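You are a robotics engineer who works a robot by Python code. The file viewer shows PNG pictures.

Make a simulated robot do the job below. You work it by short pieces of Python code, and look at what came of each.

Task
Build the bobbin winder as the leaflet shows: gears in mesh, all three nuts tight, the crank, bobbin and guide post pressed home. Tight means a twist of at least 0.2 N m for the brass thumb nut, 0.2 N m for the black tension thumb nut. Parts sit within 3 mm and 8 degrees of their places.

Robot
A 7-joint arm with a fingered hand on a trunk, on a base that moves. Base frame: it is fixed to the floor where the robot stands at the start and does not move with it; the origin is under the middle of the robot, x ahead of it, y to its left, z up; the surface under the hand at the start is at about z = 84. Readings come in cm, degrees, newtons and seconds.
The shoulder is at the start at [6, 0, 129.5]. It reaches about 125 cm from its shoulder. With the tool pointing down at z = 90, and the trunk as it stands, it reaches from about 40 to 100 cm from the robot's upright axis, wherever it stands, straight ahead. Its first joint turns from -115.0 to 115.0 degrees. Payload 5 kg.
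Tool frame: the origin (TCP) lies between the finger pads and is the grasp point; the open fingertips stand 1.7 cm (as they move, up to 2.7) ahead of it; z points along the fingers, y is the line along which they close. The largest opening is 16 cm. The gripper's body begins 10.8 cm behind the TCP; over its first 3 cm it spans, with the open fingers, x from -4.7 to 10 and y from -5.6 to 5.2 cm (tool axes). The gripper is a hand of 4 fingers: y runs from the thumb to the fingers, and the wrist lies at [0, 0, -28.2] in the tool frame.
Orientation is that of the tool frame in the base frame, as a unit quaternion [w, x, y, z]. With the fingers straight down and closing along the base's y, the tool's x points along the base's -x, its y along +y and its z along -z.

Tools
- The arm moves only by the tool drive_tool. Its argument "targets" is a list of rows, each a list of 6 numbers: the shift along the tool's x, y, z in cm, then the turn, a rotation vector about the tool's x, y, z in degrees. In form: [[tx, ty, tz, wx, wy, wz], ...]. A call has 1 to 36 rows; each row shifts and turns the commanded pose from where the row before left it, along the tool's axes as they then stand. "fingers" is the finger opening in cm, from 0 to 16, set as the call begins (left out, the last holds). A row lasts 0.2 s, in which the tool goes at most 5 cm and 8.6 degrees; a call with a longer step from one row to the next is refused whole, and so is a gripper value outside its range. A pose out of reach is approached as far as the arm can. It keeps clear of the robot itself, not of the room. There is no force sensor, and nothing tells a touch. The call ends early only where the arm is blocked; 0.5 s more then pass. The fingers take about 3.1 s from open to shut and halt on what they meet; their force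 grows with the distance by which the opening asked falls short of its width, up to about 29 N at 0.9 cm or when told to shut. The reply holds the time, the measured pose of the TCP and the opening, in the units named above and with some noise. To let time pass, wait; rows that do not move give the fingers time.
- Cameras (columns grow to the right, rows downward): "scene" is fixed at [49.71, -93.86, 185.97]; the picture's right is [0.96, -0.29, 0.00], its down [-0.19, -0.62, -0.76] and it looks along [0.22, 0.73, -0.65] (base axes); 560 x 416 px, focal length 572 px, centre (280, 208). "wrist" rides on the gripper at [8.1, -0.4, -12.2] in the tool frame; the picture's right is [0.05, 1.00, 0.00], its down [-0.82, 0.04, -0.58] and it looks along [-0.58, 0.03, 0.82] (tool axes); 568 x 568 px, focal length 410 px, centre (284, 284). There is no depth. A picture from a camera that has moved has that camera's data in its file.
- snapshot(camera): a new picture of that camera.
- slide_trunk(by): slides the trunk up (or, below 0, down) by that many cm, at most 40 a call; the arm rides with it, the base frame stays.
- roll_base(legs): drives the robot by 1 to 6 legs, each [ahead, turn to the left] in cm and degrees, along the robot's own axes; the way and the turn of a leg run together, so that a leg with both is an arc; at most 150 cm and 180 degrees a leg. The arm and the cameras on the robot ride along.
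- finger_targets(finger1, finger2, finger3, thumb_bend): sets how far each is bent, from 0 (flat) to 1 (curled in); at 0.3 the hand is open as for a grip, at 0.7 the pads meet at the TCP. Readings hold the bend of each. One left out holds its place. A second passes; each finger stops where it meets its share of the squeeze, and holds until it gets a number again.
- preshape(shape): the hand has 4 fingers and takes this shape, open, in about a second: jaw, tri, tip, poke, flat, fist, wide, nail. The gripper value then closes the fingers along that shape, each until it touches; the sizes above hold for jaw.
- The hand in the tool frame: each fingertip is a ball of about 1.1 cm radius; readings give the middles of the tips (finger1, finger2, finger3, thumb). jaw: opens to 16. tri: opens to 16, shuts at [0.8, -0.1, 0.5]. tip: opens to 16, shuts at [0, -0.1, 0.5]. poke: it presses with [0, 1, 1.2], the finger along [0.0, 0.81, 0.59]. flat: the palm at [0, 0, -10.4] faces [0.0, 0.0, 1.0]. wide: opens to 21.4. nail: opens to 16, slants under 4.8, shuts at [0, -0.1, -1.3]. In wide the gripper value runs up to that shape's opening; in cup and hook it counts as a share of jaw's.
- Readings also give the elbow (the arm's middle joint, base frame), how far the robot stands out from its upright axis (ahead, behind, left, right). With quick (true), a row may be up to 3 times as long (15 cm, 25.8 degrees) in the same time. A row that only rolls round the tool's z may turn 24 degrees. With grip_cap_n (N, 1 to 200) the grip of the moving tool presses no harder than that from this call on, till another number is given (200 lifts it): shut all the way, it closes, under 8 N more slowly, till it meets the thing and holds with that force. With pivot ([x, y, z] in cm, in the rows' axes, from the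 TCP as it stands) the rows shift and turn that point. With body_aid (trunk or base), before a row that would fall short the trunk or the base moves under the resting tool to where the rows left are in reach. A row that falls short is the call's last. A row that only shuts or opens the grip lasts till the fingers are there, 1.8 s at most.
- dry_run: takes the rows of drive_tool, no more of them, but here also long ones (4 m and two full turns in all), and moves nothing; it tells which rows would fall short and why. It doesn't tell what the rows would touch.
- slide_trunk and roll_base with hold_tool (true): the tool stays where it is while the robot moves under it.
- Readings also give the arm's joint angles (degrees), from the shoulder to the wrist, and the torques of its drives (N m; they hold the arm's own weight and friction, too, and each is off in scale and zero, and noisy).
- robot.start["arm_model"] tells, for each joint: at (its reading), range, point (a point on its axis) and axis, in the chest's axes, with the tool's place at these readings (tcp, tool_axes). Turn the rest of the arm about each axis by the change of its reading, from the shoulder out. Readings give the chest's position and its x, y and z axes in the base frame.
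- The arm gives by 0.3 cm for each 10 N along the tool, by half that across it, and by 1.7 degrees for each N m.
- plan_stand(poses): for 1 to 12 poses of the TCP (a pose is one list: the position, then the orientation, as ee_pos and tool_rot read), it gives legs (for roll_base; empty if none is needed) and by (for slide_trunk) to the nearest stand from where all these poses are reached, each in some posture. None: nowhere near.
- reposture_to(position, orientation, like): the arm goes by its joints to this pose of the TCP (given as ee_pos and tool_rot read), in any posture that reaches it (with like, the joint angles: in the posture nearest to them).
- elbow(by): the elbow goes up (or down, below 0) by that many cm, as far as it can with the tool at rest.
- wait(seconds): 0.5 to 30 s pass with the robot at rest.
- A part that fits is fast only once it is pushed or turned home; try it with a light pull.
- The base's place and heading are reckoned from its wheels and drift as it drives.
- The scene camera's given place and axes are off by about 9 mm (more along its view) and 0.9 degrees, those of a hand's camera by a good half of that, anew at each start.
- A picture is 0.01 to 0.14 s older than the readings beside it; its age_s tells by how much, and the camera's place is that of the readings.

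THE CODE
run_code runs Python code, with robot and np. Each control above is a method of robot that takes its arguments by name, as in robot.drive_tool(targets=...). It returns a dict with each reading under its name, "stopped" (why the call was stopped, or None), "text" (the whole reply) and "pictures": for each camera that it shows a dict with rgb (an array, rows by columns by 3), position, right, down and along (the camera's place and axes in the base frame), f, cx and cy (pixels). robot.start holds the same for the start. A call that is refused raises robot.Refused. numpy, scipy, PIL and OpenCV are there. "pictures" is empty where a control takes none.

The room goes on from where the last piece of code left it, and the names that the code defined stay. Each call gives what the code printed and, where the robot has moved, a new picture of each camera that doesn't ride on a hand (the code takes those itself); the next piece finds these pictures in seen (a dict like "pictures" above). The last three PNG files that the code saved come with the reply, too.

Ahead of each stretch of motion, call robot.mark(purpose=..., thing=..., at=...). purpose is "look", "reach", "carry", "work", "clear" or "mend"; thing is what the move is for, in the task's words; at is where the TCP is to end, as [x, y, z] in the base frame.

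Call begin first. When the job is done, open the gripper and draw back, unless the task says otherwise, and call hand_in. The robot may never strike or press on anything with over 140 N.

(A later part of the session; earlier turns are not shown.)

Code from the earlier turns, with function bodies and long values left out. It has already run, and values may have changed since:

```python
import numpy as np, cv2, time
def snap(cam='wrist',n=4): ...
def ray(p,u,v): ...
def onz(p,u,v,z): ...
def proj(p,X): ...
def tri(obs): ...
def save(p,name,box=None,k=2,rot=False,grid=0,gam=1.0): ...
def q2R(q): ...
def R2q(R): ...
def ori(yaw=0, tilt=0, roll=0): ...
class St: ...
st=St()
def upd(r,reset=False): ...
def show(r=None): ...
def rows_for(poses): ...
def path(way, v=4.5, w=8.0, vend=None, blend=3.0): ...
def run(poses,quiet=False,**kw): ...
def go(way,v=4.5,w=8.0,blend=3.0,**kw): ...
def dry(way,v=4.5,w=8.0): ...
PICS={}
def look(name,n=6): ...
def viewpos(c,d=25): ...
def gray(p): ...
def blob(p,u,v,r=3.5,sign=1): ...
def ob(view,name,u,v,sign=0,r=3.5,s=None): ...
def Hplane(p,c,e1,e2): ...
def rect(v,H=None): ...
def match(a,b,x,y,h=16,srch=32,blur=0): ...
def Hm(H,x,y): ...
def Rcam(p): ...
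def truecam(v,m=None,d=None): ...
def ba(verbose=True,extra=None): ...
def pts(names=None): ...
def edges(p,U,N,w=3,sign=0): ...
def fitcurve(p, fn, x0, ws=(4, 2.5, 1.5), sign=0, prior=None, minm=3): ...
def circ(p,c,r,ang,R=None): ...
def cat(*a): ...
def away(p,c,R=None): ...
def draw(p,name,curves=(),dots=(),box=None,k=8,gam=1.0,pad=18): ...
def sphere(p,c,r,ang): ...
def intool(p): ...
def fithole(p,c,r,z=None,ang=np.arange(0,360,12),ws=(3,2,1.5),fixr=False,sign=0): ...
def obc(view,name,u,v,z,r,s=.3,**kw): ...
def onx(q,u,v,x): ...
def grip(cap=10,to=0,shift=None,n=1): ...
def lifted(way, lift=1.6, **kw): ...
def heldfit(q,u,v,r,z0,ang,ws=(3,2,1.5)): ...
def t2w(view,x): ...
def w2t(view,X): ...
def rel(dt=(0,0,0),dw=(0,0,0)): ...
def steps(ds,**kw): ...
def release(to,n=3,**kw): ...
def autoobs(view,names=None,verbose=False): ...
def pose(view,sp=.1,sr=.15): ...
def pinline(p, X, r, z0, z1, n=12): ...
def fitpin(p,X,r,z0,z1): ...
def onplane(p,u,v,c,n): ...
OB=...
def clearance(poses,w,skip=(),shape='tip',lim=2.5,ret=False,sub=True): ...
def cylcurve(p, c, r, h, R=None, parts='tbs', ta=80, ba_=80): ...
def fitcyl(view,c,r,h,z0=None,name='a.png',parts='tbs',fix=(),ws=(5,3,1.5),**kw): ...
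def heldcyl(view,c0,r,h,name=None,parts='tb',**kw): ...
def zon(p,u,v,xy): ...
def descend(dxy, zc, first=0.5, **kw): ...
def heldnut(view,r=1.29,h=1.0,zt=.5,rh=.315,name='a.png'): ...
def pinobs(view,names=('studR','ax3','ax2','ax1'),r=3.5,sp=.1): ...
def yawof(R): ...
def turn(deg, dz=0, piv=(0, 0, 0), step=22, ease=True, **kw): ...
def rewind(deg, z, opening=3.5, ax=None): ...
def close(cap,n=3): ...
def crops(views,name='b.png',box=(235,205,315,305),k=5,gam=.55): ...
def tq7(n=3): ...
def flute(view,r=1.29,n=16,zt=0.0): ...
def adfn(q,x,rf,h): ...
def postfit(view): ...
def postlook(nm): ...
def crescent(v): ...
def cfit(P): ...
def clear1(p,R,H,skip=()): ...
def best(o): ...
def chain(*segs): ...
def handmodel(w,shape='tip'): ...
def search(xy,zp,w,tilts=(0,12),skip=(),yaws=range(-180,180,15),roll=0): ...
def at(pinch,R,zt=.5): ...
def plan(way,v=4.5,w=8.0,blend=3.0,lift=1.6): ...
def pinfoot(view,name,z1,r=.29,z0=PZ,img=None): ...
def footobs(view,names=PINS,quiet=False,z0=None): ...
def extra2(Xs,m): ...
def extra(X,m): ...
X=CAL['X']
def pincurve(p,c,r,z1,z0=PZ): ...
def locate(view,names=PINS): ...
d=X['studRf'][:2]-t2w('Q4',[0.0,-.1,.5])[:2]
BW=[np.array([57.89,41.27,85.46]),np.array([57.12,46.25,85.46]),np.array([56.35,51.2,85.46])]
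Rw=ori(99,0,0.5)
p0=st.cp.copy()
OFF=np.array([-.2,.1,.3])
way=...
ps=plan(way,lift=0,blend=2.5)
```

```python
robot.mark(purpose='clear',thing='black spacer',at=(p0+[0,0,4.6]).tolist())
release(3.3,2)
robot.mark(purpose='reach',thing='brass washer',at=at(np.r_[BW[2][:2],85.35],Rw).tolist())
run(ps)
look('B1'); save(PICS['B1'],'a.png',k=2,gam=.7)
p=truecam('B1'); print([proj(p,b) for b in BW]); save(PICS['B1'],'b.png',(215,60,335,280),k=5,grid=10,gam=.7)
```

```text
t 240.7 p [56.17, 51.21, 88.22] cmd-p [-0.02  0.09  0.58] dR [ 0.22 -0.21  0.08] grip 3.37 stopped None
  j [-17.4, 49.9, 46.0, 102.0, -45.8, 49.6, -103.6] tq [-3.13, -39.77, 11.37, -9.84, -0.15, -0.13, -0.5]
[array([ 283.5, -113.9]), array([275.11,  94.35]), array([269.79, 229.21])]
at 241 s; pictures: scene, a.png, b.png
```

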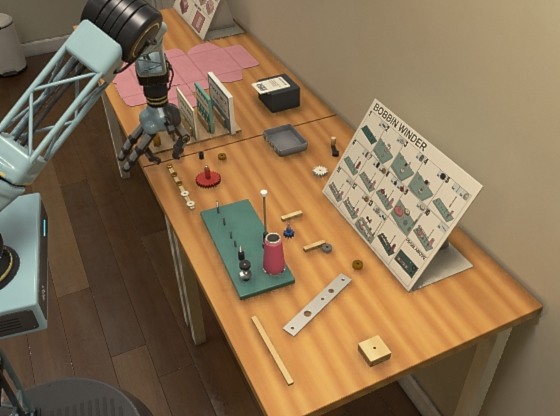

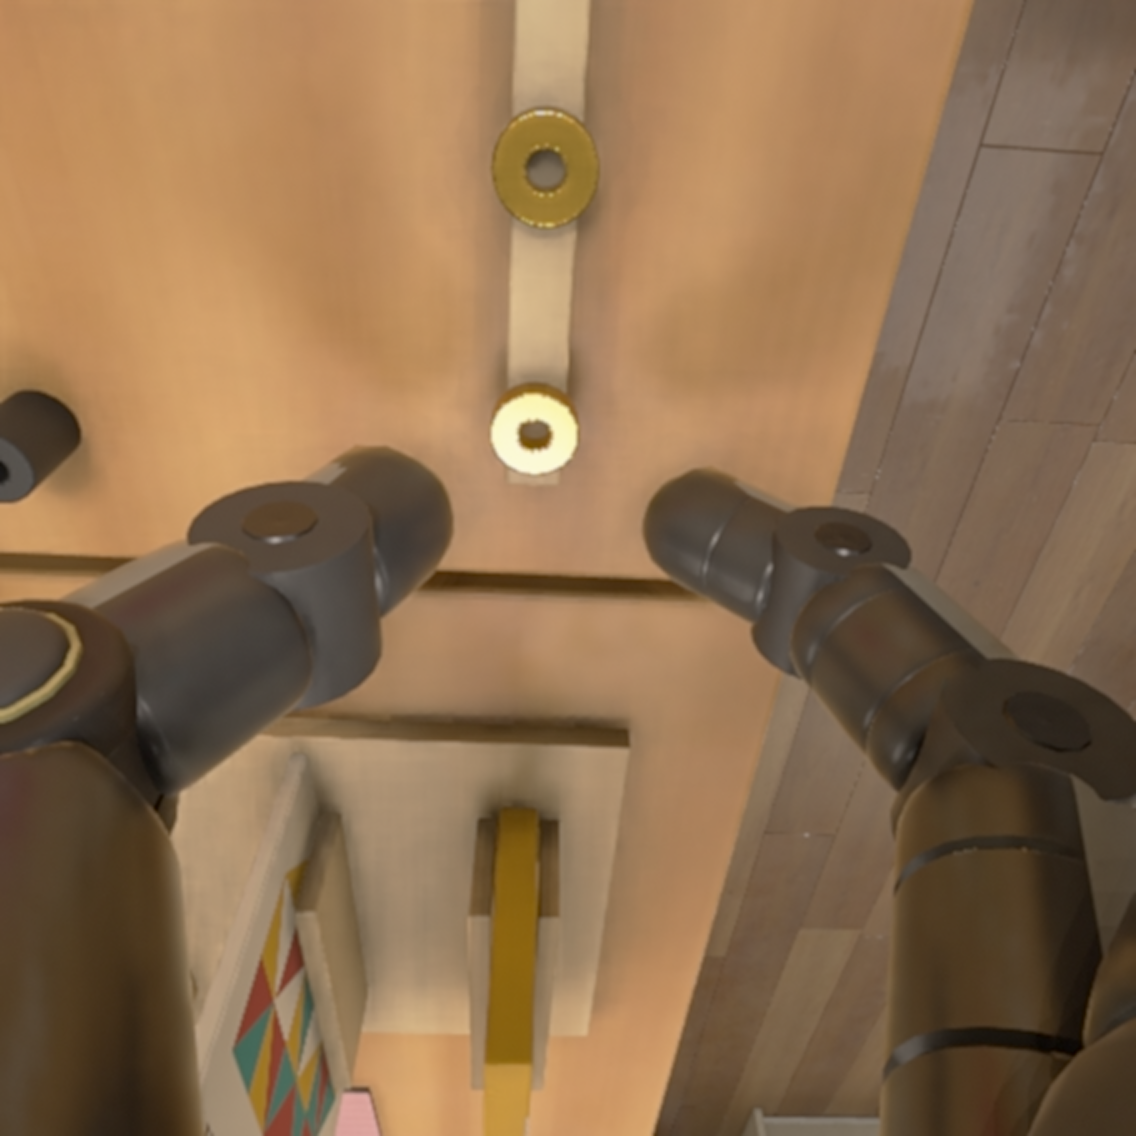

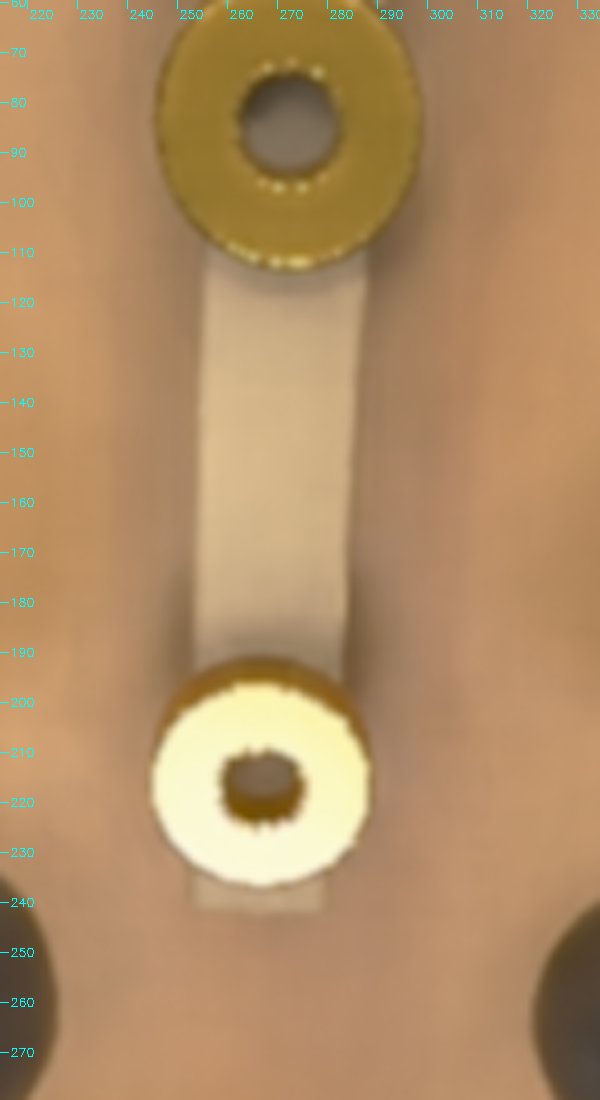

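```python
p=truecam('B1')
for z in (85.25,85.35,85.46):
    C3,r3,E3,e=fithole(p,onz(p,267,216.5,z),.85); C2,r2,E2,e2=fithole(p,onz(p,272.5,84.5,z),.85); Ch,rh,_,_=fithole(p,onz(p,272.5,84.5,z),.33)
    print(z,C3,round(r3,3),C2,round(r2,3),round(rh,3),np.linalg.norm(C3-C2),np.linalg.norm(C2[:2]-BW[0][:2]))
xx=fitcyl('B1',C3,.85,.5,z0=84.8,parts='tTb',ba_=45,name='a.png')
print(onz(p,1,235,86.1),X['spacerL'],proj(p,X['spacerL']),t2w('B1',[0,0,.5]))
```

```text
85.25 [56.55 50.8  85.25] 0.863 [57.29 46.03 85.25] 0.885 0.346 4.834321342277125 4.793483389964979
85.35 [56.56 50.76 85.35] 0.857 [57.29 46.01 85.35] 0.879 0.344 4.802073621437707 4.777393703749457
85.46 [56.57 50.7  85.46] 0.851 [57.29 45.99 85.46] 0.873 0.341 4.766603665389198 4.75969236427496
cyl B1 [56.521, 51.015, 0.889, 0.008] res 0.14
[66.47 53.19 86.1 ] [66.65 53.27 86.15] [ -4.27 236.7 ] [56.11 51.28 87.72]
at 241 s; pictures: a.png
```

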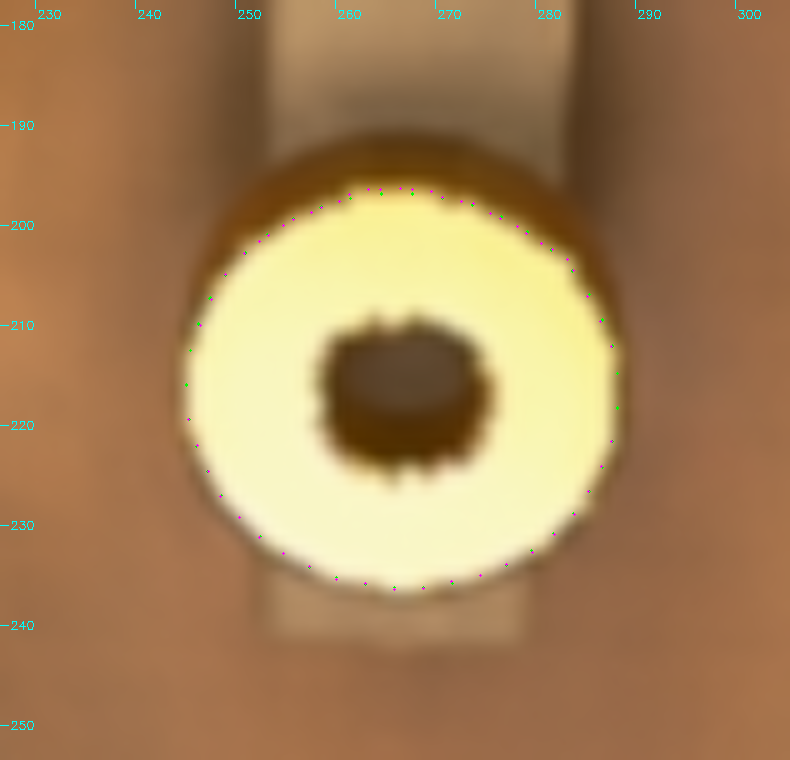

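```python
c3=np.array([56.55,50.78,85.3]); pc=t2w('B1',[0,-.1,.5])
descend((c3-pc)[:2]*.92,st.cp[2]-(pc[2]-85.38))
def wash(view,r=.87,zt=85.3,guess=None,name='b.png',thick=.5):
    p=truecam(view); g=t2w(view,[0,-.1,.5]) if guess is None else np.array(guess,float)
    C,rr,E,res=fithole(p,np.r_[g[:2],zt],r,ws=(7,4,2,1.5))
    print('washer',view,C,round(rr,3),'res',round(res,2),'tool',w2t(view,C),'pinch',t2w(view,[0,-.1,.5]))
    if name: draw(p,name,[circ(p,C,rr,np.arange(0,360,8))[0]],[E],k=8,pad=35)
    return C
look('B2'); C=wash('B2',guess=c3); p=truecam('B2'); C2b,r2,E2,e2=fithole(p,np.r_[C2[:2],85.3],.87,ws=(7,4,2)); print(C2b,r2,e2); save(PICS['B2'],'a.png',k=2,gam=.7)
```

```text
t 241.9 p [56.55, 50.79, 86.14] cmd-p [-0.08  0.03  0.32] dR [ 0.05 -0.07  0.24] grip 3.37 stopped None
  j [-17.6, 51.2, 44.6, 102.5, -47.2, 47.6, -103.1] tq [-3.98, -41.31, 11.23, -10.74, 0.02, -0.1, -0.64]
washer B2 [56.47 50.91 85.3 ] 0.865 res 0.06 tool [-0.13 -0.06  0.85] pinch [56.54 50.79 85.65]
[57.19 46.13 85.3 ] 0.9058276455258127 0.18166594961458515
at 242 s; pictures: scene, b.png, a.png
```

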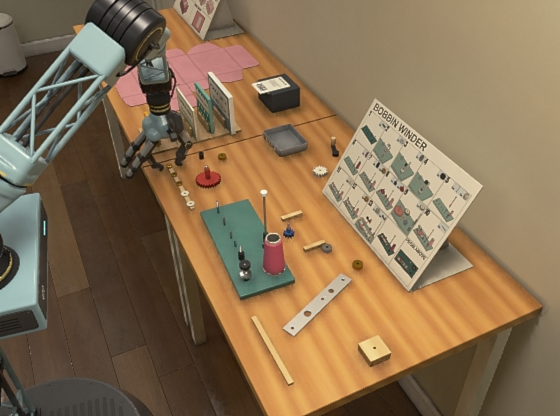

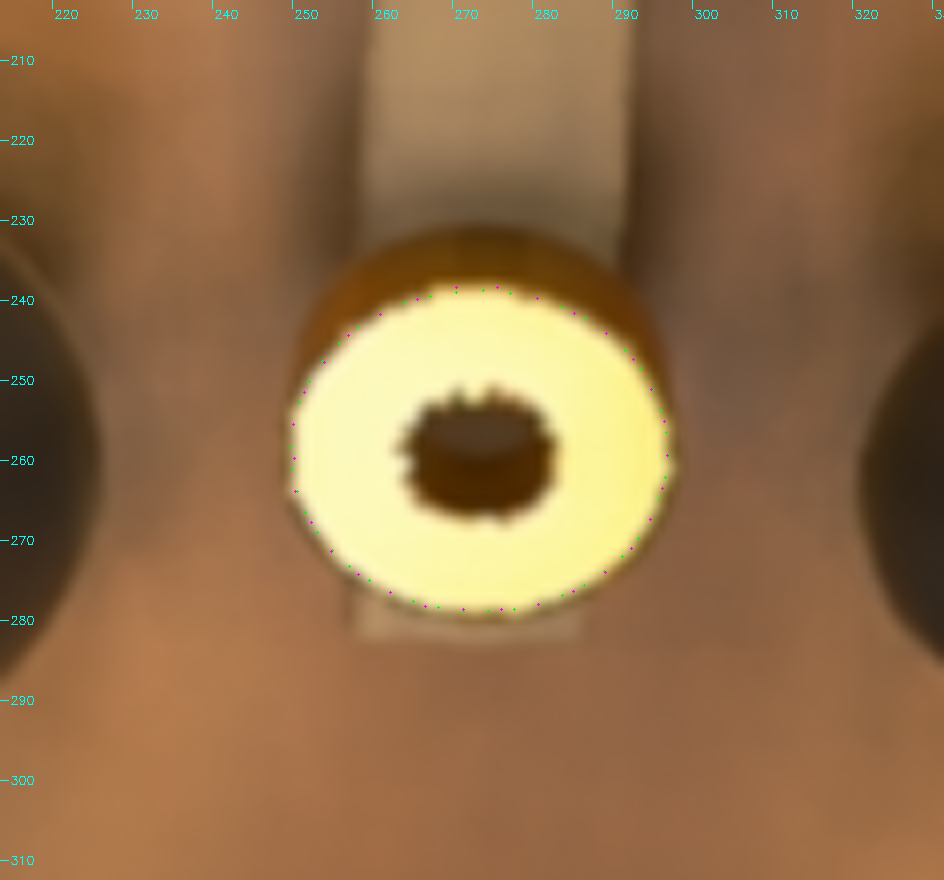

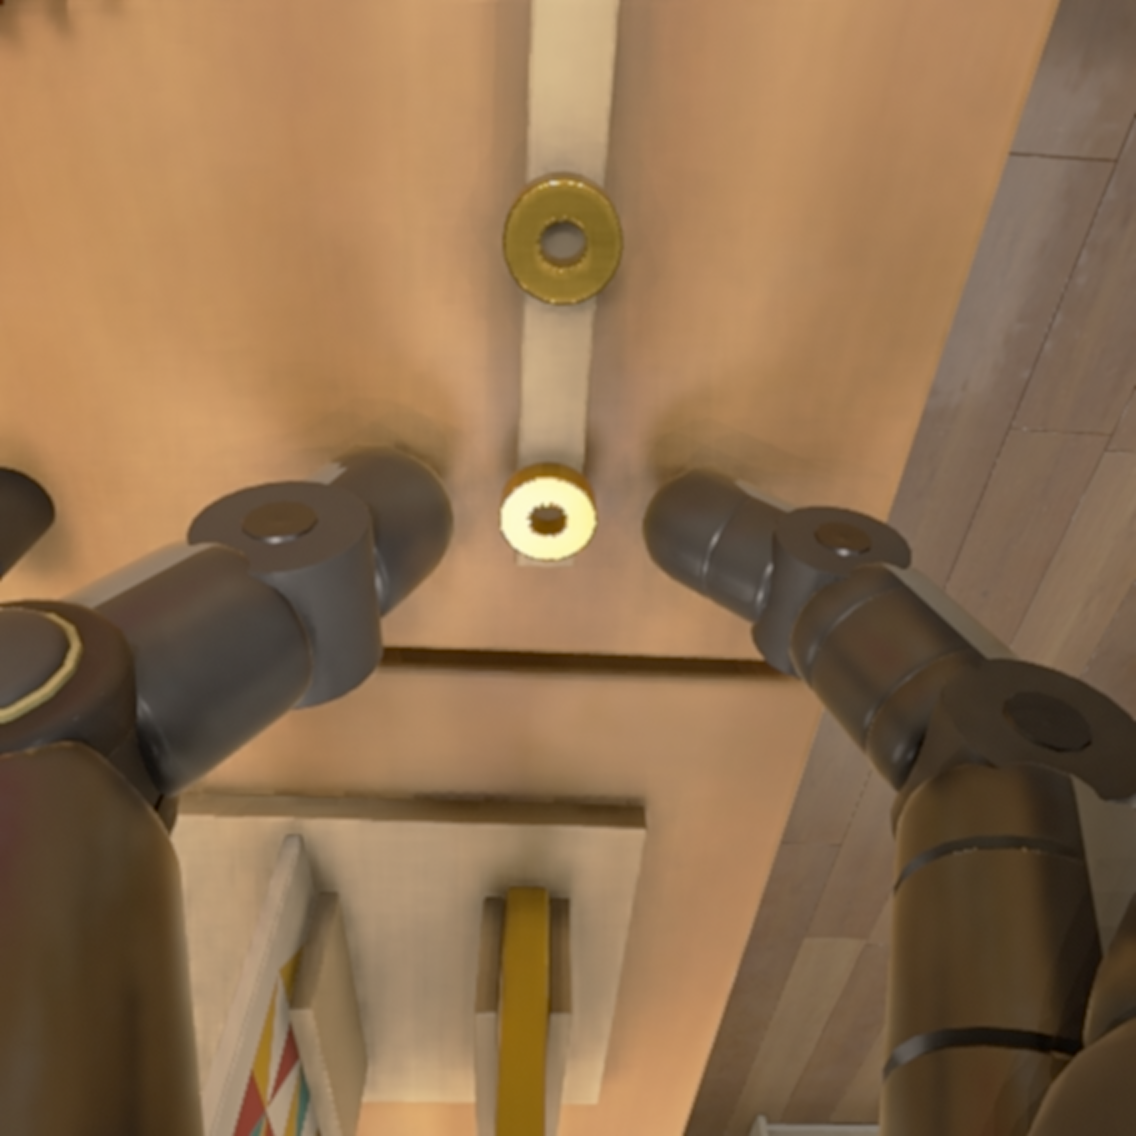

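```python
steps([st.cR.apply([-.08,0,0])+[0,0,-.33]],quiet=True)
r=close(10,1); show(); print(r['fingertips'])
look('B3'); C=wash('B3',guess=C)
del OB['bw3']
Ra=ori(89,0,.5)
def topin(name,z,R,off=(-.15,.08,.33)): return at(np.r_[X[name+'f'][:2] if name+'f' in X else X[name][:2],z]+np.array(off),R)+R.apply([0,.1,0])
way=[(np.array([56.8,46,92.]),None),(np.array([60.5,15,92.5]),Ra),(np.array([64,10.1,91.5]),Ra),(topin('ax3',89.1,Ra),Ra)]
ps=plan(way,blend=2.5); clearance(ps,1.5,lim=2.2); print(len(ps))
```

```text
t 244.1 p [56.57, 50.88, 85.91] cmd-p [-0.11  0.02  0.22] dR [-0.04  0.01  0.24] grip 1.45 stopped None
  j [-17.8, 51.3, 44.4, 102.4, -47.5, 47.4, -102.9] tq [-4.33, -41.12, 12.52, -8.46, 0.24, -0.23, -0.6]
[[2.96, 11.14, -0.37], [-0.04, 1.44, 0.65], [-3.03, 11.46, -0.67], [-0.02, -2.12, 0.37]]
washer B3 [56.73 50.81 85.3 ] 0.865 res 0.22 tool [-0.1  -0.17  0.53] pinch [56.68 50.71 85.33]
clear 14 [('ax3', 0.85, 'ttip', 13), ('table', 0.86, 'ttip', 0), ('knob', 0.93, 'body', 13), ('post', 1.22, 'thumb', 13), ('ax2', 2.17, 'ttip', 12)]
14
at 244 s; pictures: scene, b.png
```

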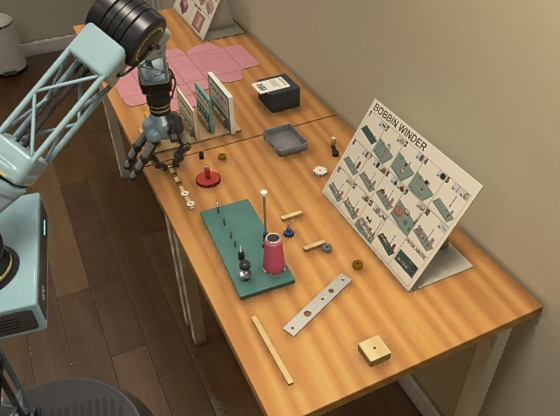

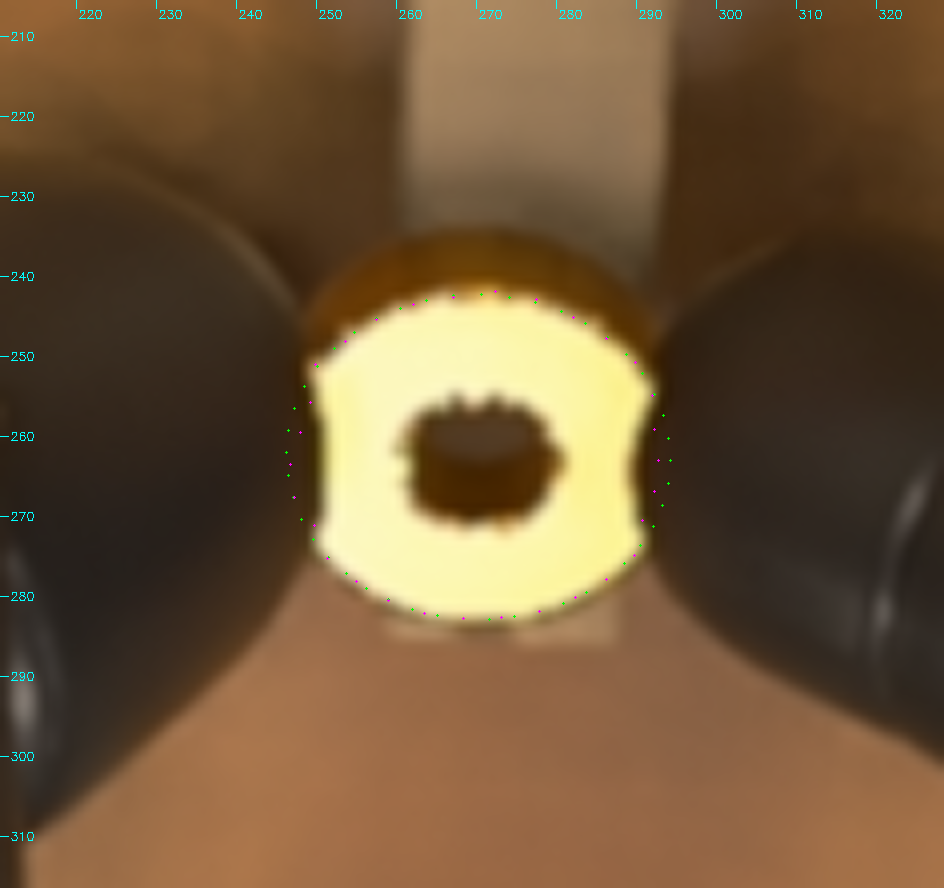

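```python
robot.mark(purpose='carry',thing='brass washer',at=[67.15,10.1,87.9])
run(ps)
def heldw(view,zt=.53,r=.865,name='b.png'):
    q=intool(PICS[view]); ang=np.r_[np.arange(-50,51,5),180+np.arange(-50,51,5)]
    C,rr,E,res=fithole(q,onz(q,271,263,zt),r,ang=ang,ws=(5,3,1.5)); Ch,rh,Eh,resh=fithole(q,C,.34)
    W=t2w(view,C); print('held',view,'tool',C,round(rr,3),'hole',Ch,round(rh,3),'res',round(res,2),'world',W)
    if name: draw(q,name,[circ(q,C,rr,np.arange(0,360,8))[0]],[E,Eh],k=8,pad=45,gam=.7)
    return W
look('B4'); locate('B4'); W=heldw('B4'); print('needed',X['ax3f'][:2]-W[:2]); save(PICS['B4'],'a.png',k=2,gam=.7)
```

```text
t 247.4 p [66.82, 10.17, 89.6] cmd-p [0.08 0.01 0.33] dR [ 0.09  0.09 -0.19] grip 1.45 stopped None
  j [26.6, 38.9, 46.1, 121.0, -45.2, 39.6, -128.7] tq [-4.19, -33.5, 9.16, -8.85, 0.09, -0.15, -0.56]
feet B4 [('ax3', [0.06, 0.13]), ('ax1', [0.06, 0.13]), ('studL', [0.07, 0.27])]
pose B4 [-0.06 -0.12 -0.02  0.01  0.01  0.  ] res [0.0, -0.1, 0.0, 0.1] tcp [66.9  10.13 89.54] cmd [66.9  10.18 89.93]
held B4 tool [-0.1  -0.17  0.53] 0.891 hole [-0.11 -0.16  0.53] 0.346 res 0.18 world [67.07 10.23 89.01]
needed [ 0.08 -0.12]
at 247 s; pictures: scene, b.png, a.png
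```

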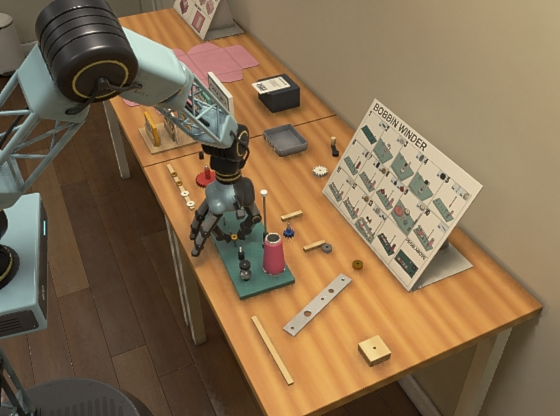

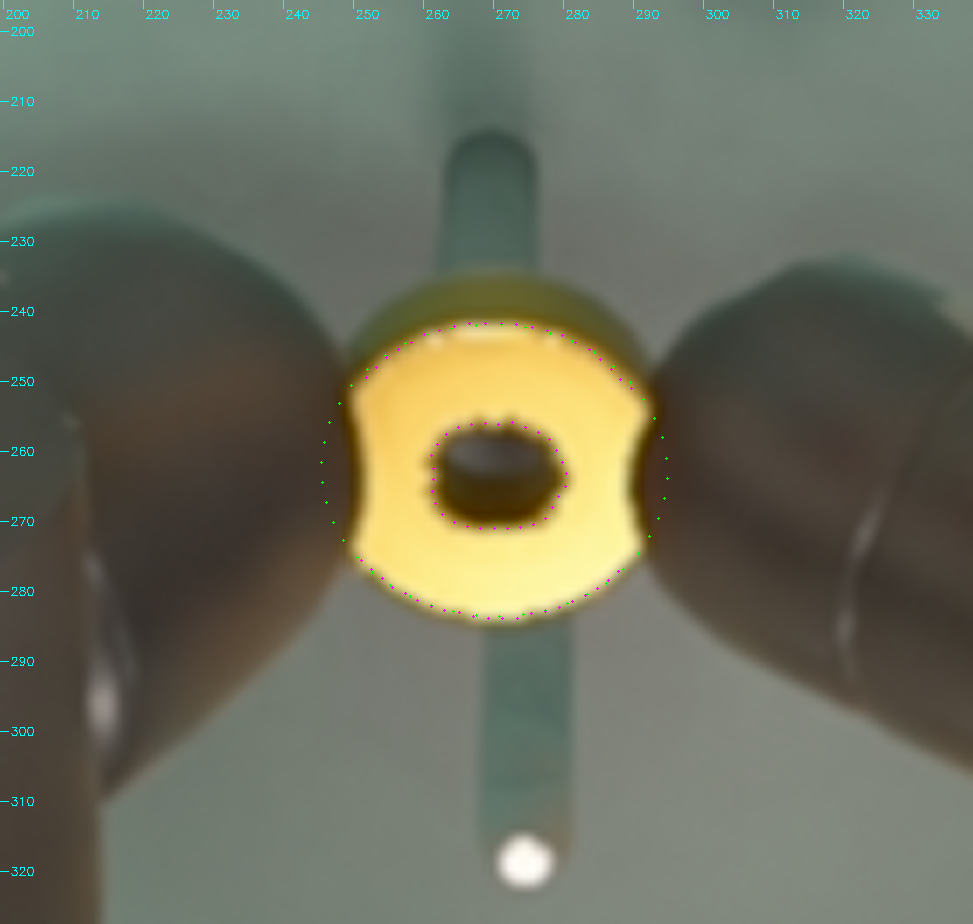

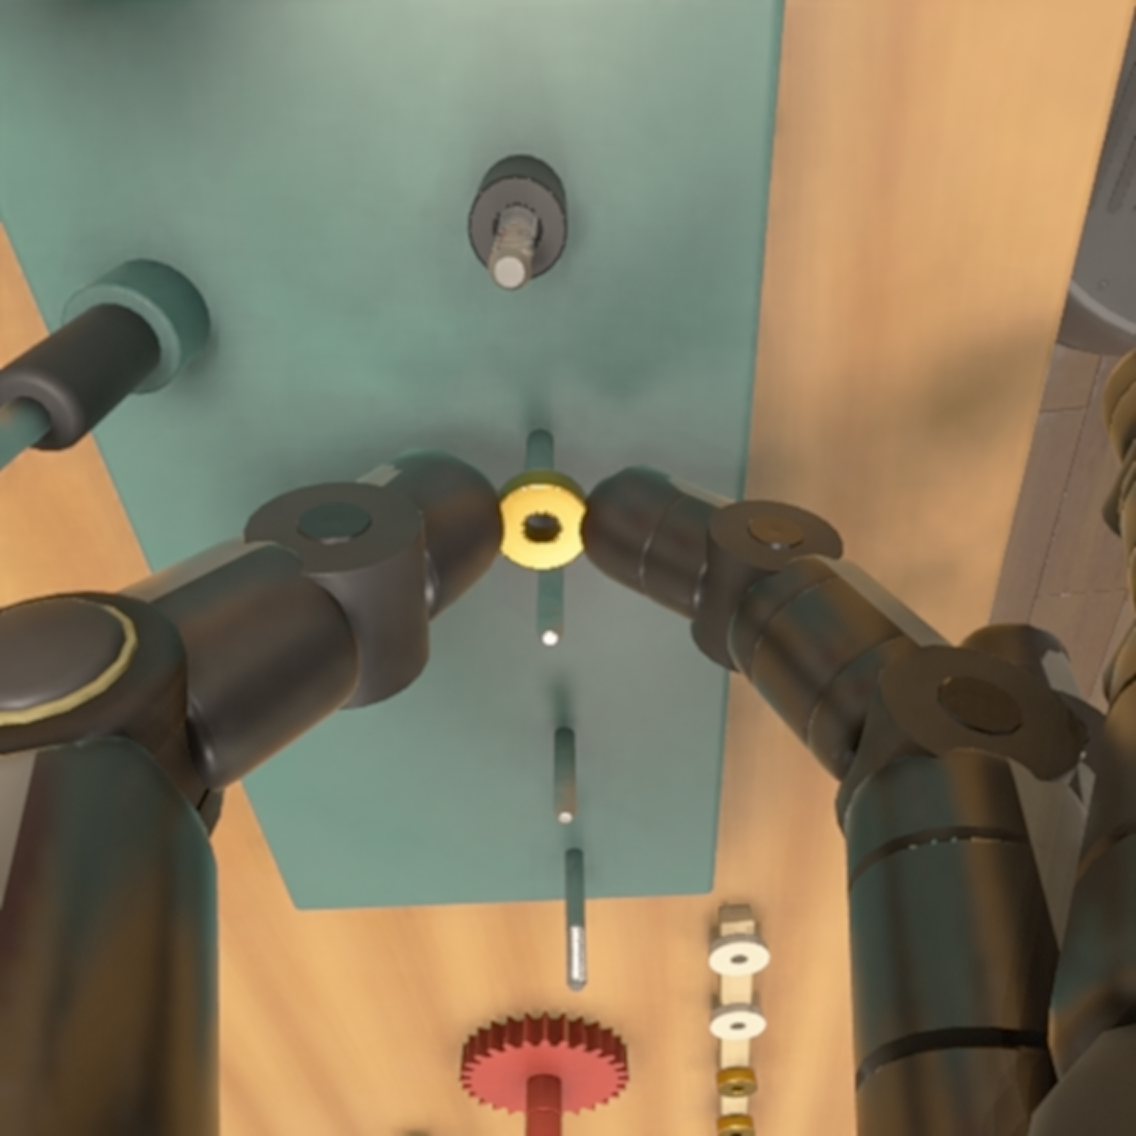

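```python
descend(np.array([.08,-.12])*.7,st.cp[2]-1.25)
look('B5'); locate('B5'); W=heldw('B5'); print('needed',X['ax3f'][:2]-W[:2])
```

```text
t 248.5 p [67.06, 9.99, 88.18] cmd-p [-0.1   0.11  0.5 ] dR [ 0.09  0.26 -0.03] grip 1.46 stopped None
  j [25.7, 39.8, 44.8, 121.1, -46.6, 38.5, -127.7] tq [-3.19, -33.11, 9.4, -9.27, -0.06, -0.13, -0.56]
feet B5 [('ax2', [0.12, -0.03]), ('ax1', [0.11, -0.09]), ('studL', [0.12, -0.01])]
pose B5 [-0.11 -0.01  0.06  0.05  0.01 -0.01] res [0.1, -0.2, -0.1, 0.2] tcp [67.   10.06 88.31] cmd [66.96 10.1  88.68]
held B5 tool [-0.11 -0.17  0.53] 0.901 hole [-0.13 -0.16  0.53] 0.348 res 0.16 world [67.17 10.17 87.78]
needed [-0.02 -0.07]
at 248 s; pictures: scene, b.png
```

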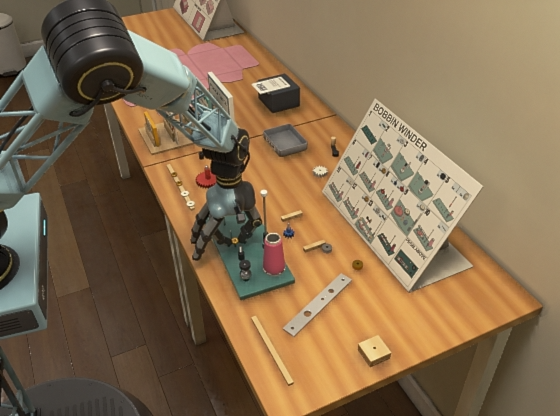

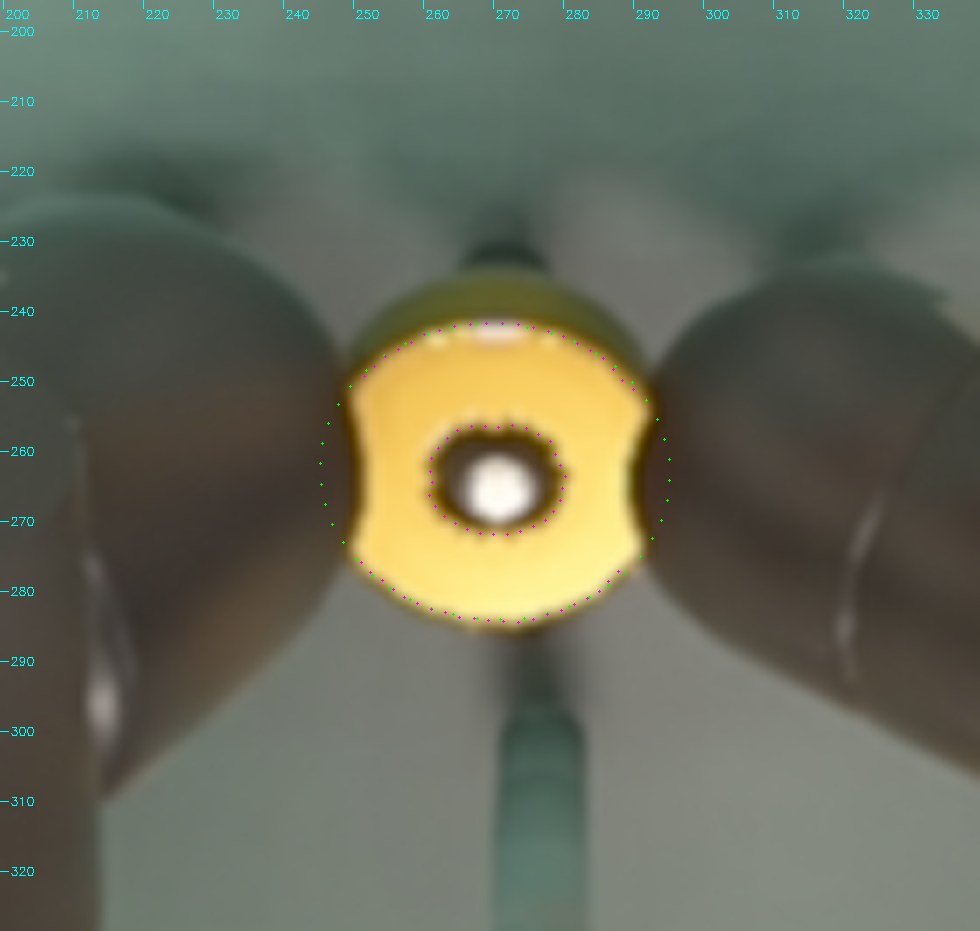

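```python
steps([[0,-.02,-.3],[0,0,-.25]],quiet=True)
robot.mark(purpose='clear',thing='brass washer',at=(st.cp+[0,0,3]).tolist())
release(2.6,2); look('B6')
BW[1]=np.array([57.24,46.08,85.3]); OB['bw2']=(*BW[1][:2],.9,85.3)
def over(c,z,R,off=(-.08,.05,.35)): return at(np.r_[c[:2],z]+np.array(off),R)+R.apply([0,.1,0])
p0=st.cp.copy()
way=[(p0+[-.3,0,3.2],None),(np.array([60,15,93.]),None),(np.array([57.3,41,91.5]),Rw),(over(BW[1],87.2,Rw),Rw)]
ps=plan(way,lift=0,blend=2.0); clearance(ps,2.8,lim=2.0); print(len(ps))
crops(['B5','B6'],'a.png',box=(215,190,325,310),k=4)
```

```text
clear 11 [('post', 1.12, 'thumb', 0), ('knob', 1.19, 'body', 0), ('ax3', 1.45, 'ttip', 1), ('bw2', 1.58, 'ttip', 10), ('ax2', 1.99, 'ttip', 1)]
11
at 251 s; pictures: scene, a.png
```

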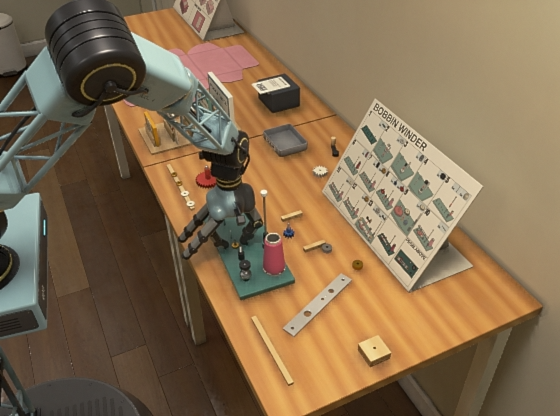

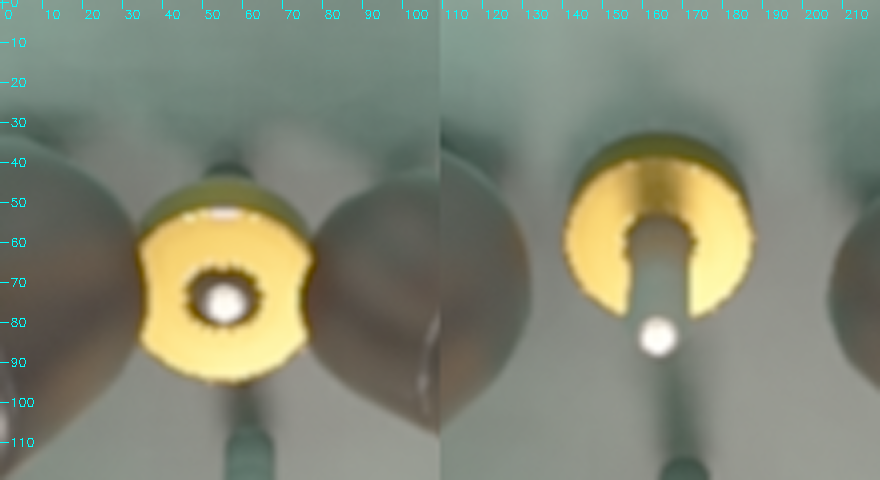

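```python
robot.mark(purpose='reach',thing='brass washer',at=[57.24,46.08,85.85])
run(ps,fingers=3.0)
look('B7'); C=wash('B7',guess=BW[1]); save(PICS['B7'],'a.png',k=2,gam=.7)
p=truecam('B7'); print(proj(p,BW[0]))
```

```text
t 253.7 p [57.33, 45.99, 87.68] cmd-p [-0.26  0.13  0.37] dR [0.2  0.11 0.08] grip 3.03 stopped None
  j [-12.4, 48.0, 45.9, 107.3, -47.0, 46.5, -105.1] tq [-3.25, -38.98, 12.06, -9.85, 0.08, -0.04, -0.52]
washer B7 [57.27 46.26 85.3 ] 0.869 res 0.08 tool [-0.09  0.01  2.45] pinch [57.41 46.2  87.24]
[287.55 103.81]
at 254 s; pictures: scene, b.png, a.png
```

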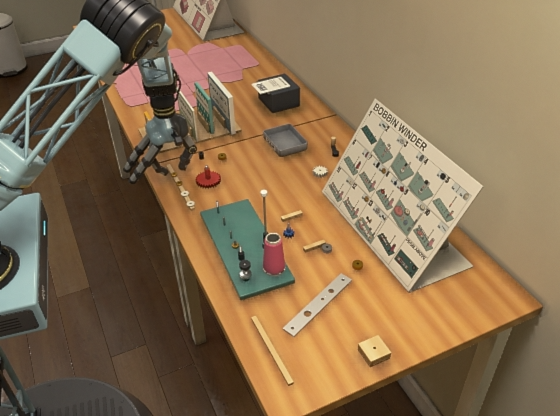

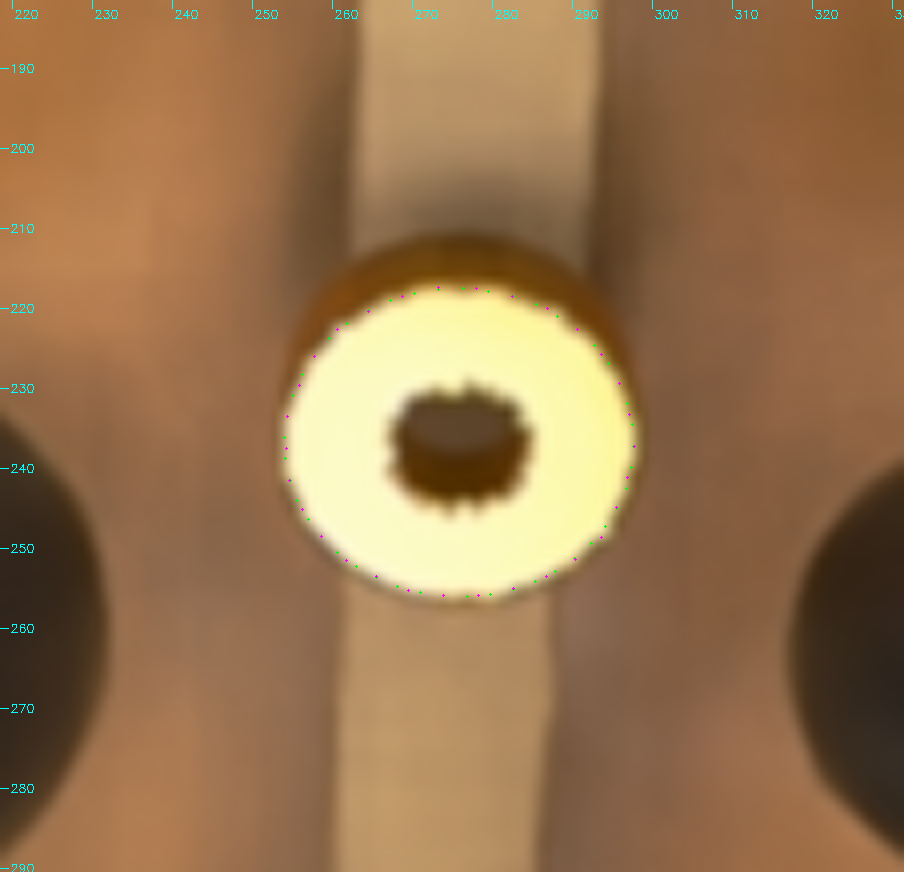

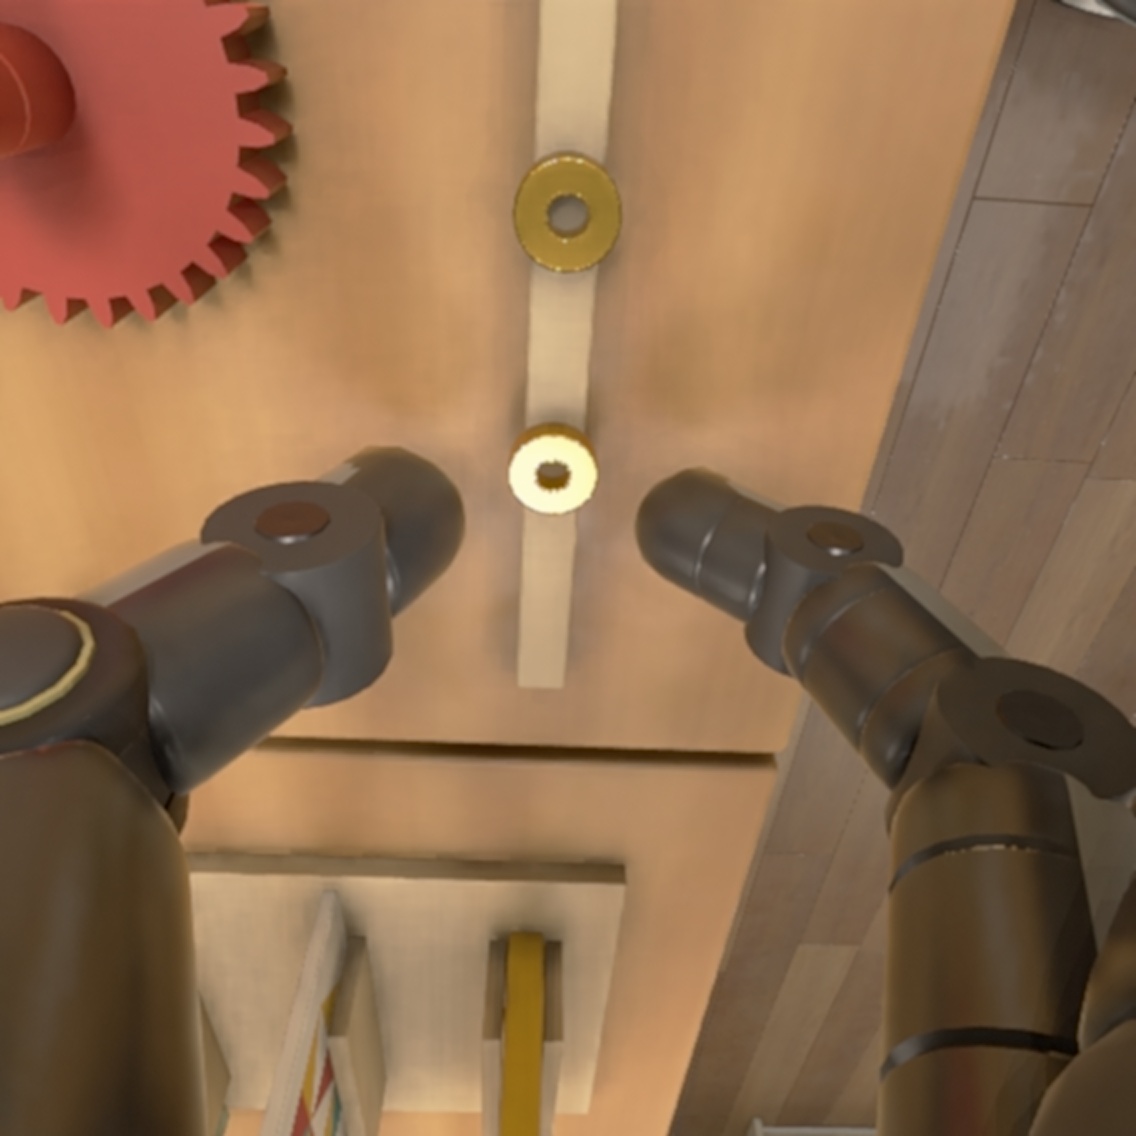

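```python
p=truecam('B7'); Cb1,r_,E,e=fithole(p,onz(p,284,106.5,85.3),.88); print('bw1',Cb1,r_)
descend((C-t2w('B7',[0,-.1,.5]))[:2]*.6,86.14,quiet=True)
r=close(10,1); show()
look('B8'); W=heldw('B8',name='c.png')
assert 1.3<r['grip_width']<1.6 and abs(w2t('B8',W)[0])<.25
del OB['bw2']; OB['w3']=(*X['ax3f'][:2],.9,86.35)
Ra=ori(94,0,.5)
way=[(np.array([57.5,42,92.]),None),(np.array([60.5,18,92.5]),Ra),(np.array([64,13.4,91.8]),Ra),(topin('ax2',89.4,Ra,off=(-.08,.0,.36)),Ra)]
ps=plan(way,blend=2.5); clearance(ps,1.5,lim=2.2)
robot.mark(purpose='carry',thing='brass washer',at=[66.84,13.39,87.8])
run(ps)
look('B9'); locate('B9'); W=heldw('B9'); print('needed',X['ax2f'][:2]-W[:2]); save(PICS['B9'],'a.png',k=2,gam=.7)
```

```text
bw1 [58.   41.44 85.3 ] 0.8807880220796988
t 256.3 p [57.26, 46.23, 85.87] cmd-p [-0.28 -0.08  0.27] dR [-0.07  0.33  0.08] grip 1.54 stopped None
  j [-13.4, 49.0, 44.4, 107.6, -48.7, 44.6, -103.7] tq [-4.68, -37.28, 11.34, -8.7, 0.31, 0.05, -0.67]
held B8 tool [ 0.17 -0.19  0.53] 0.868 hole [ 0.16 -0.18  0.53] 0.347 res 0.18 world [57.42 46.13 85.28]
clear 12 [('table', 0.87, 'ttip', 0), ('ax2', 0.89, 'ttip', 11), ('knob', 2.13, 'body', 11)]
t 259.2 p [66.73, 13.3, 89.79] cmd-p [-0.06  0.09  0.47] dR [-0.02  0.01  0.03] grip 1.4 stopped None
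  j [24.4, 39.8, 47.8, 120.2, -46.2, 41.0, -129.7] tq [-4.68, -32.86, 9.97, -9.46, 0.01, -0.23, -0.59]
feet B9 [('ax1', [-0.07, -0.13]), ('studL', [-0.07, -0.01])]
pose B9 [ 0.07  0.07  0.05  0.02 -0.01 -0.02] res [-0.1, 0.1] tcp [66.72 13.22 89.82] cmd [66.67 13.39 90.26]
held B9 tool [ 0.02 -0.16  0.53] 0.603 hole [ 0.17 -0.17  0.53] 0.242 res 0.62 world [66.87 13.21 89.29]
needed [-0.03  0.18]
at 259 s; pictures: scene, c.png, b.png, a.png
```

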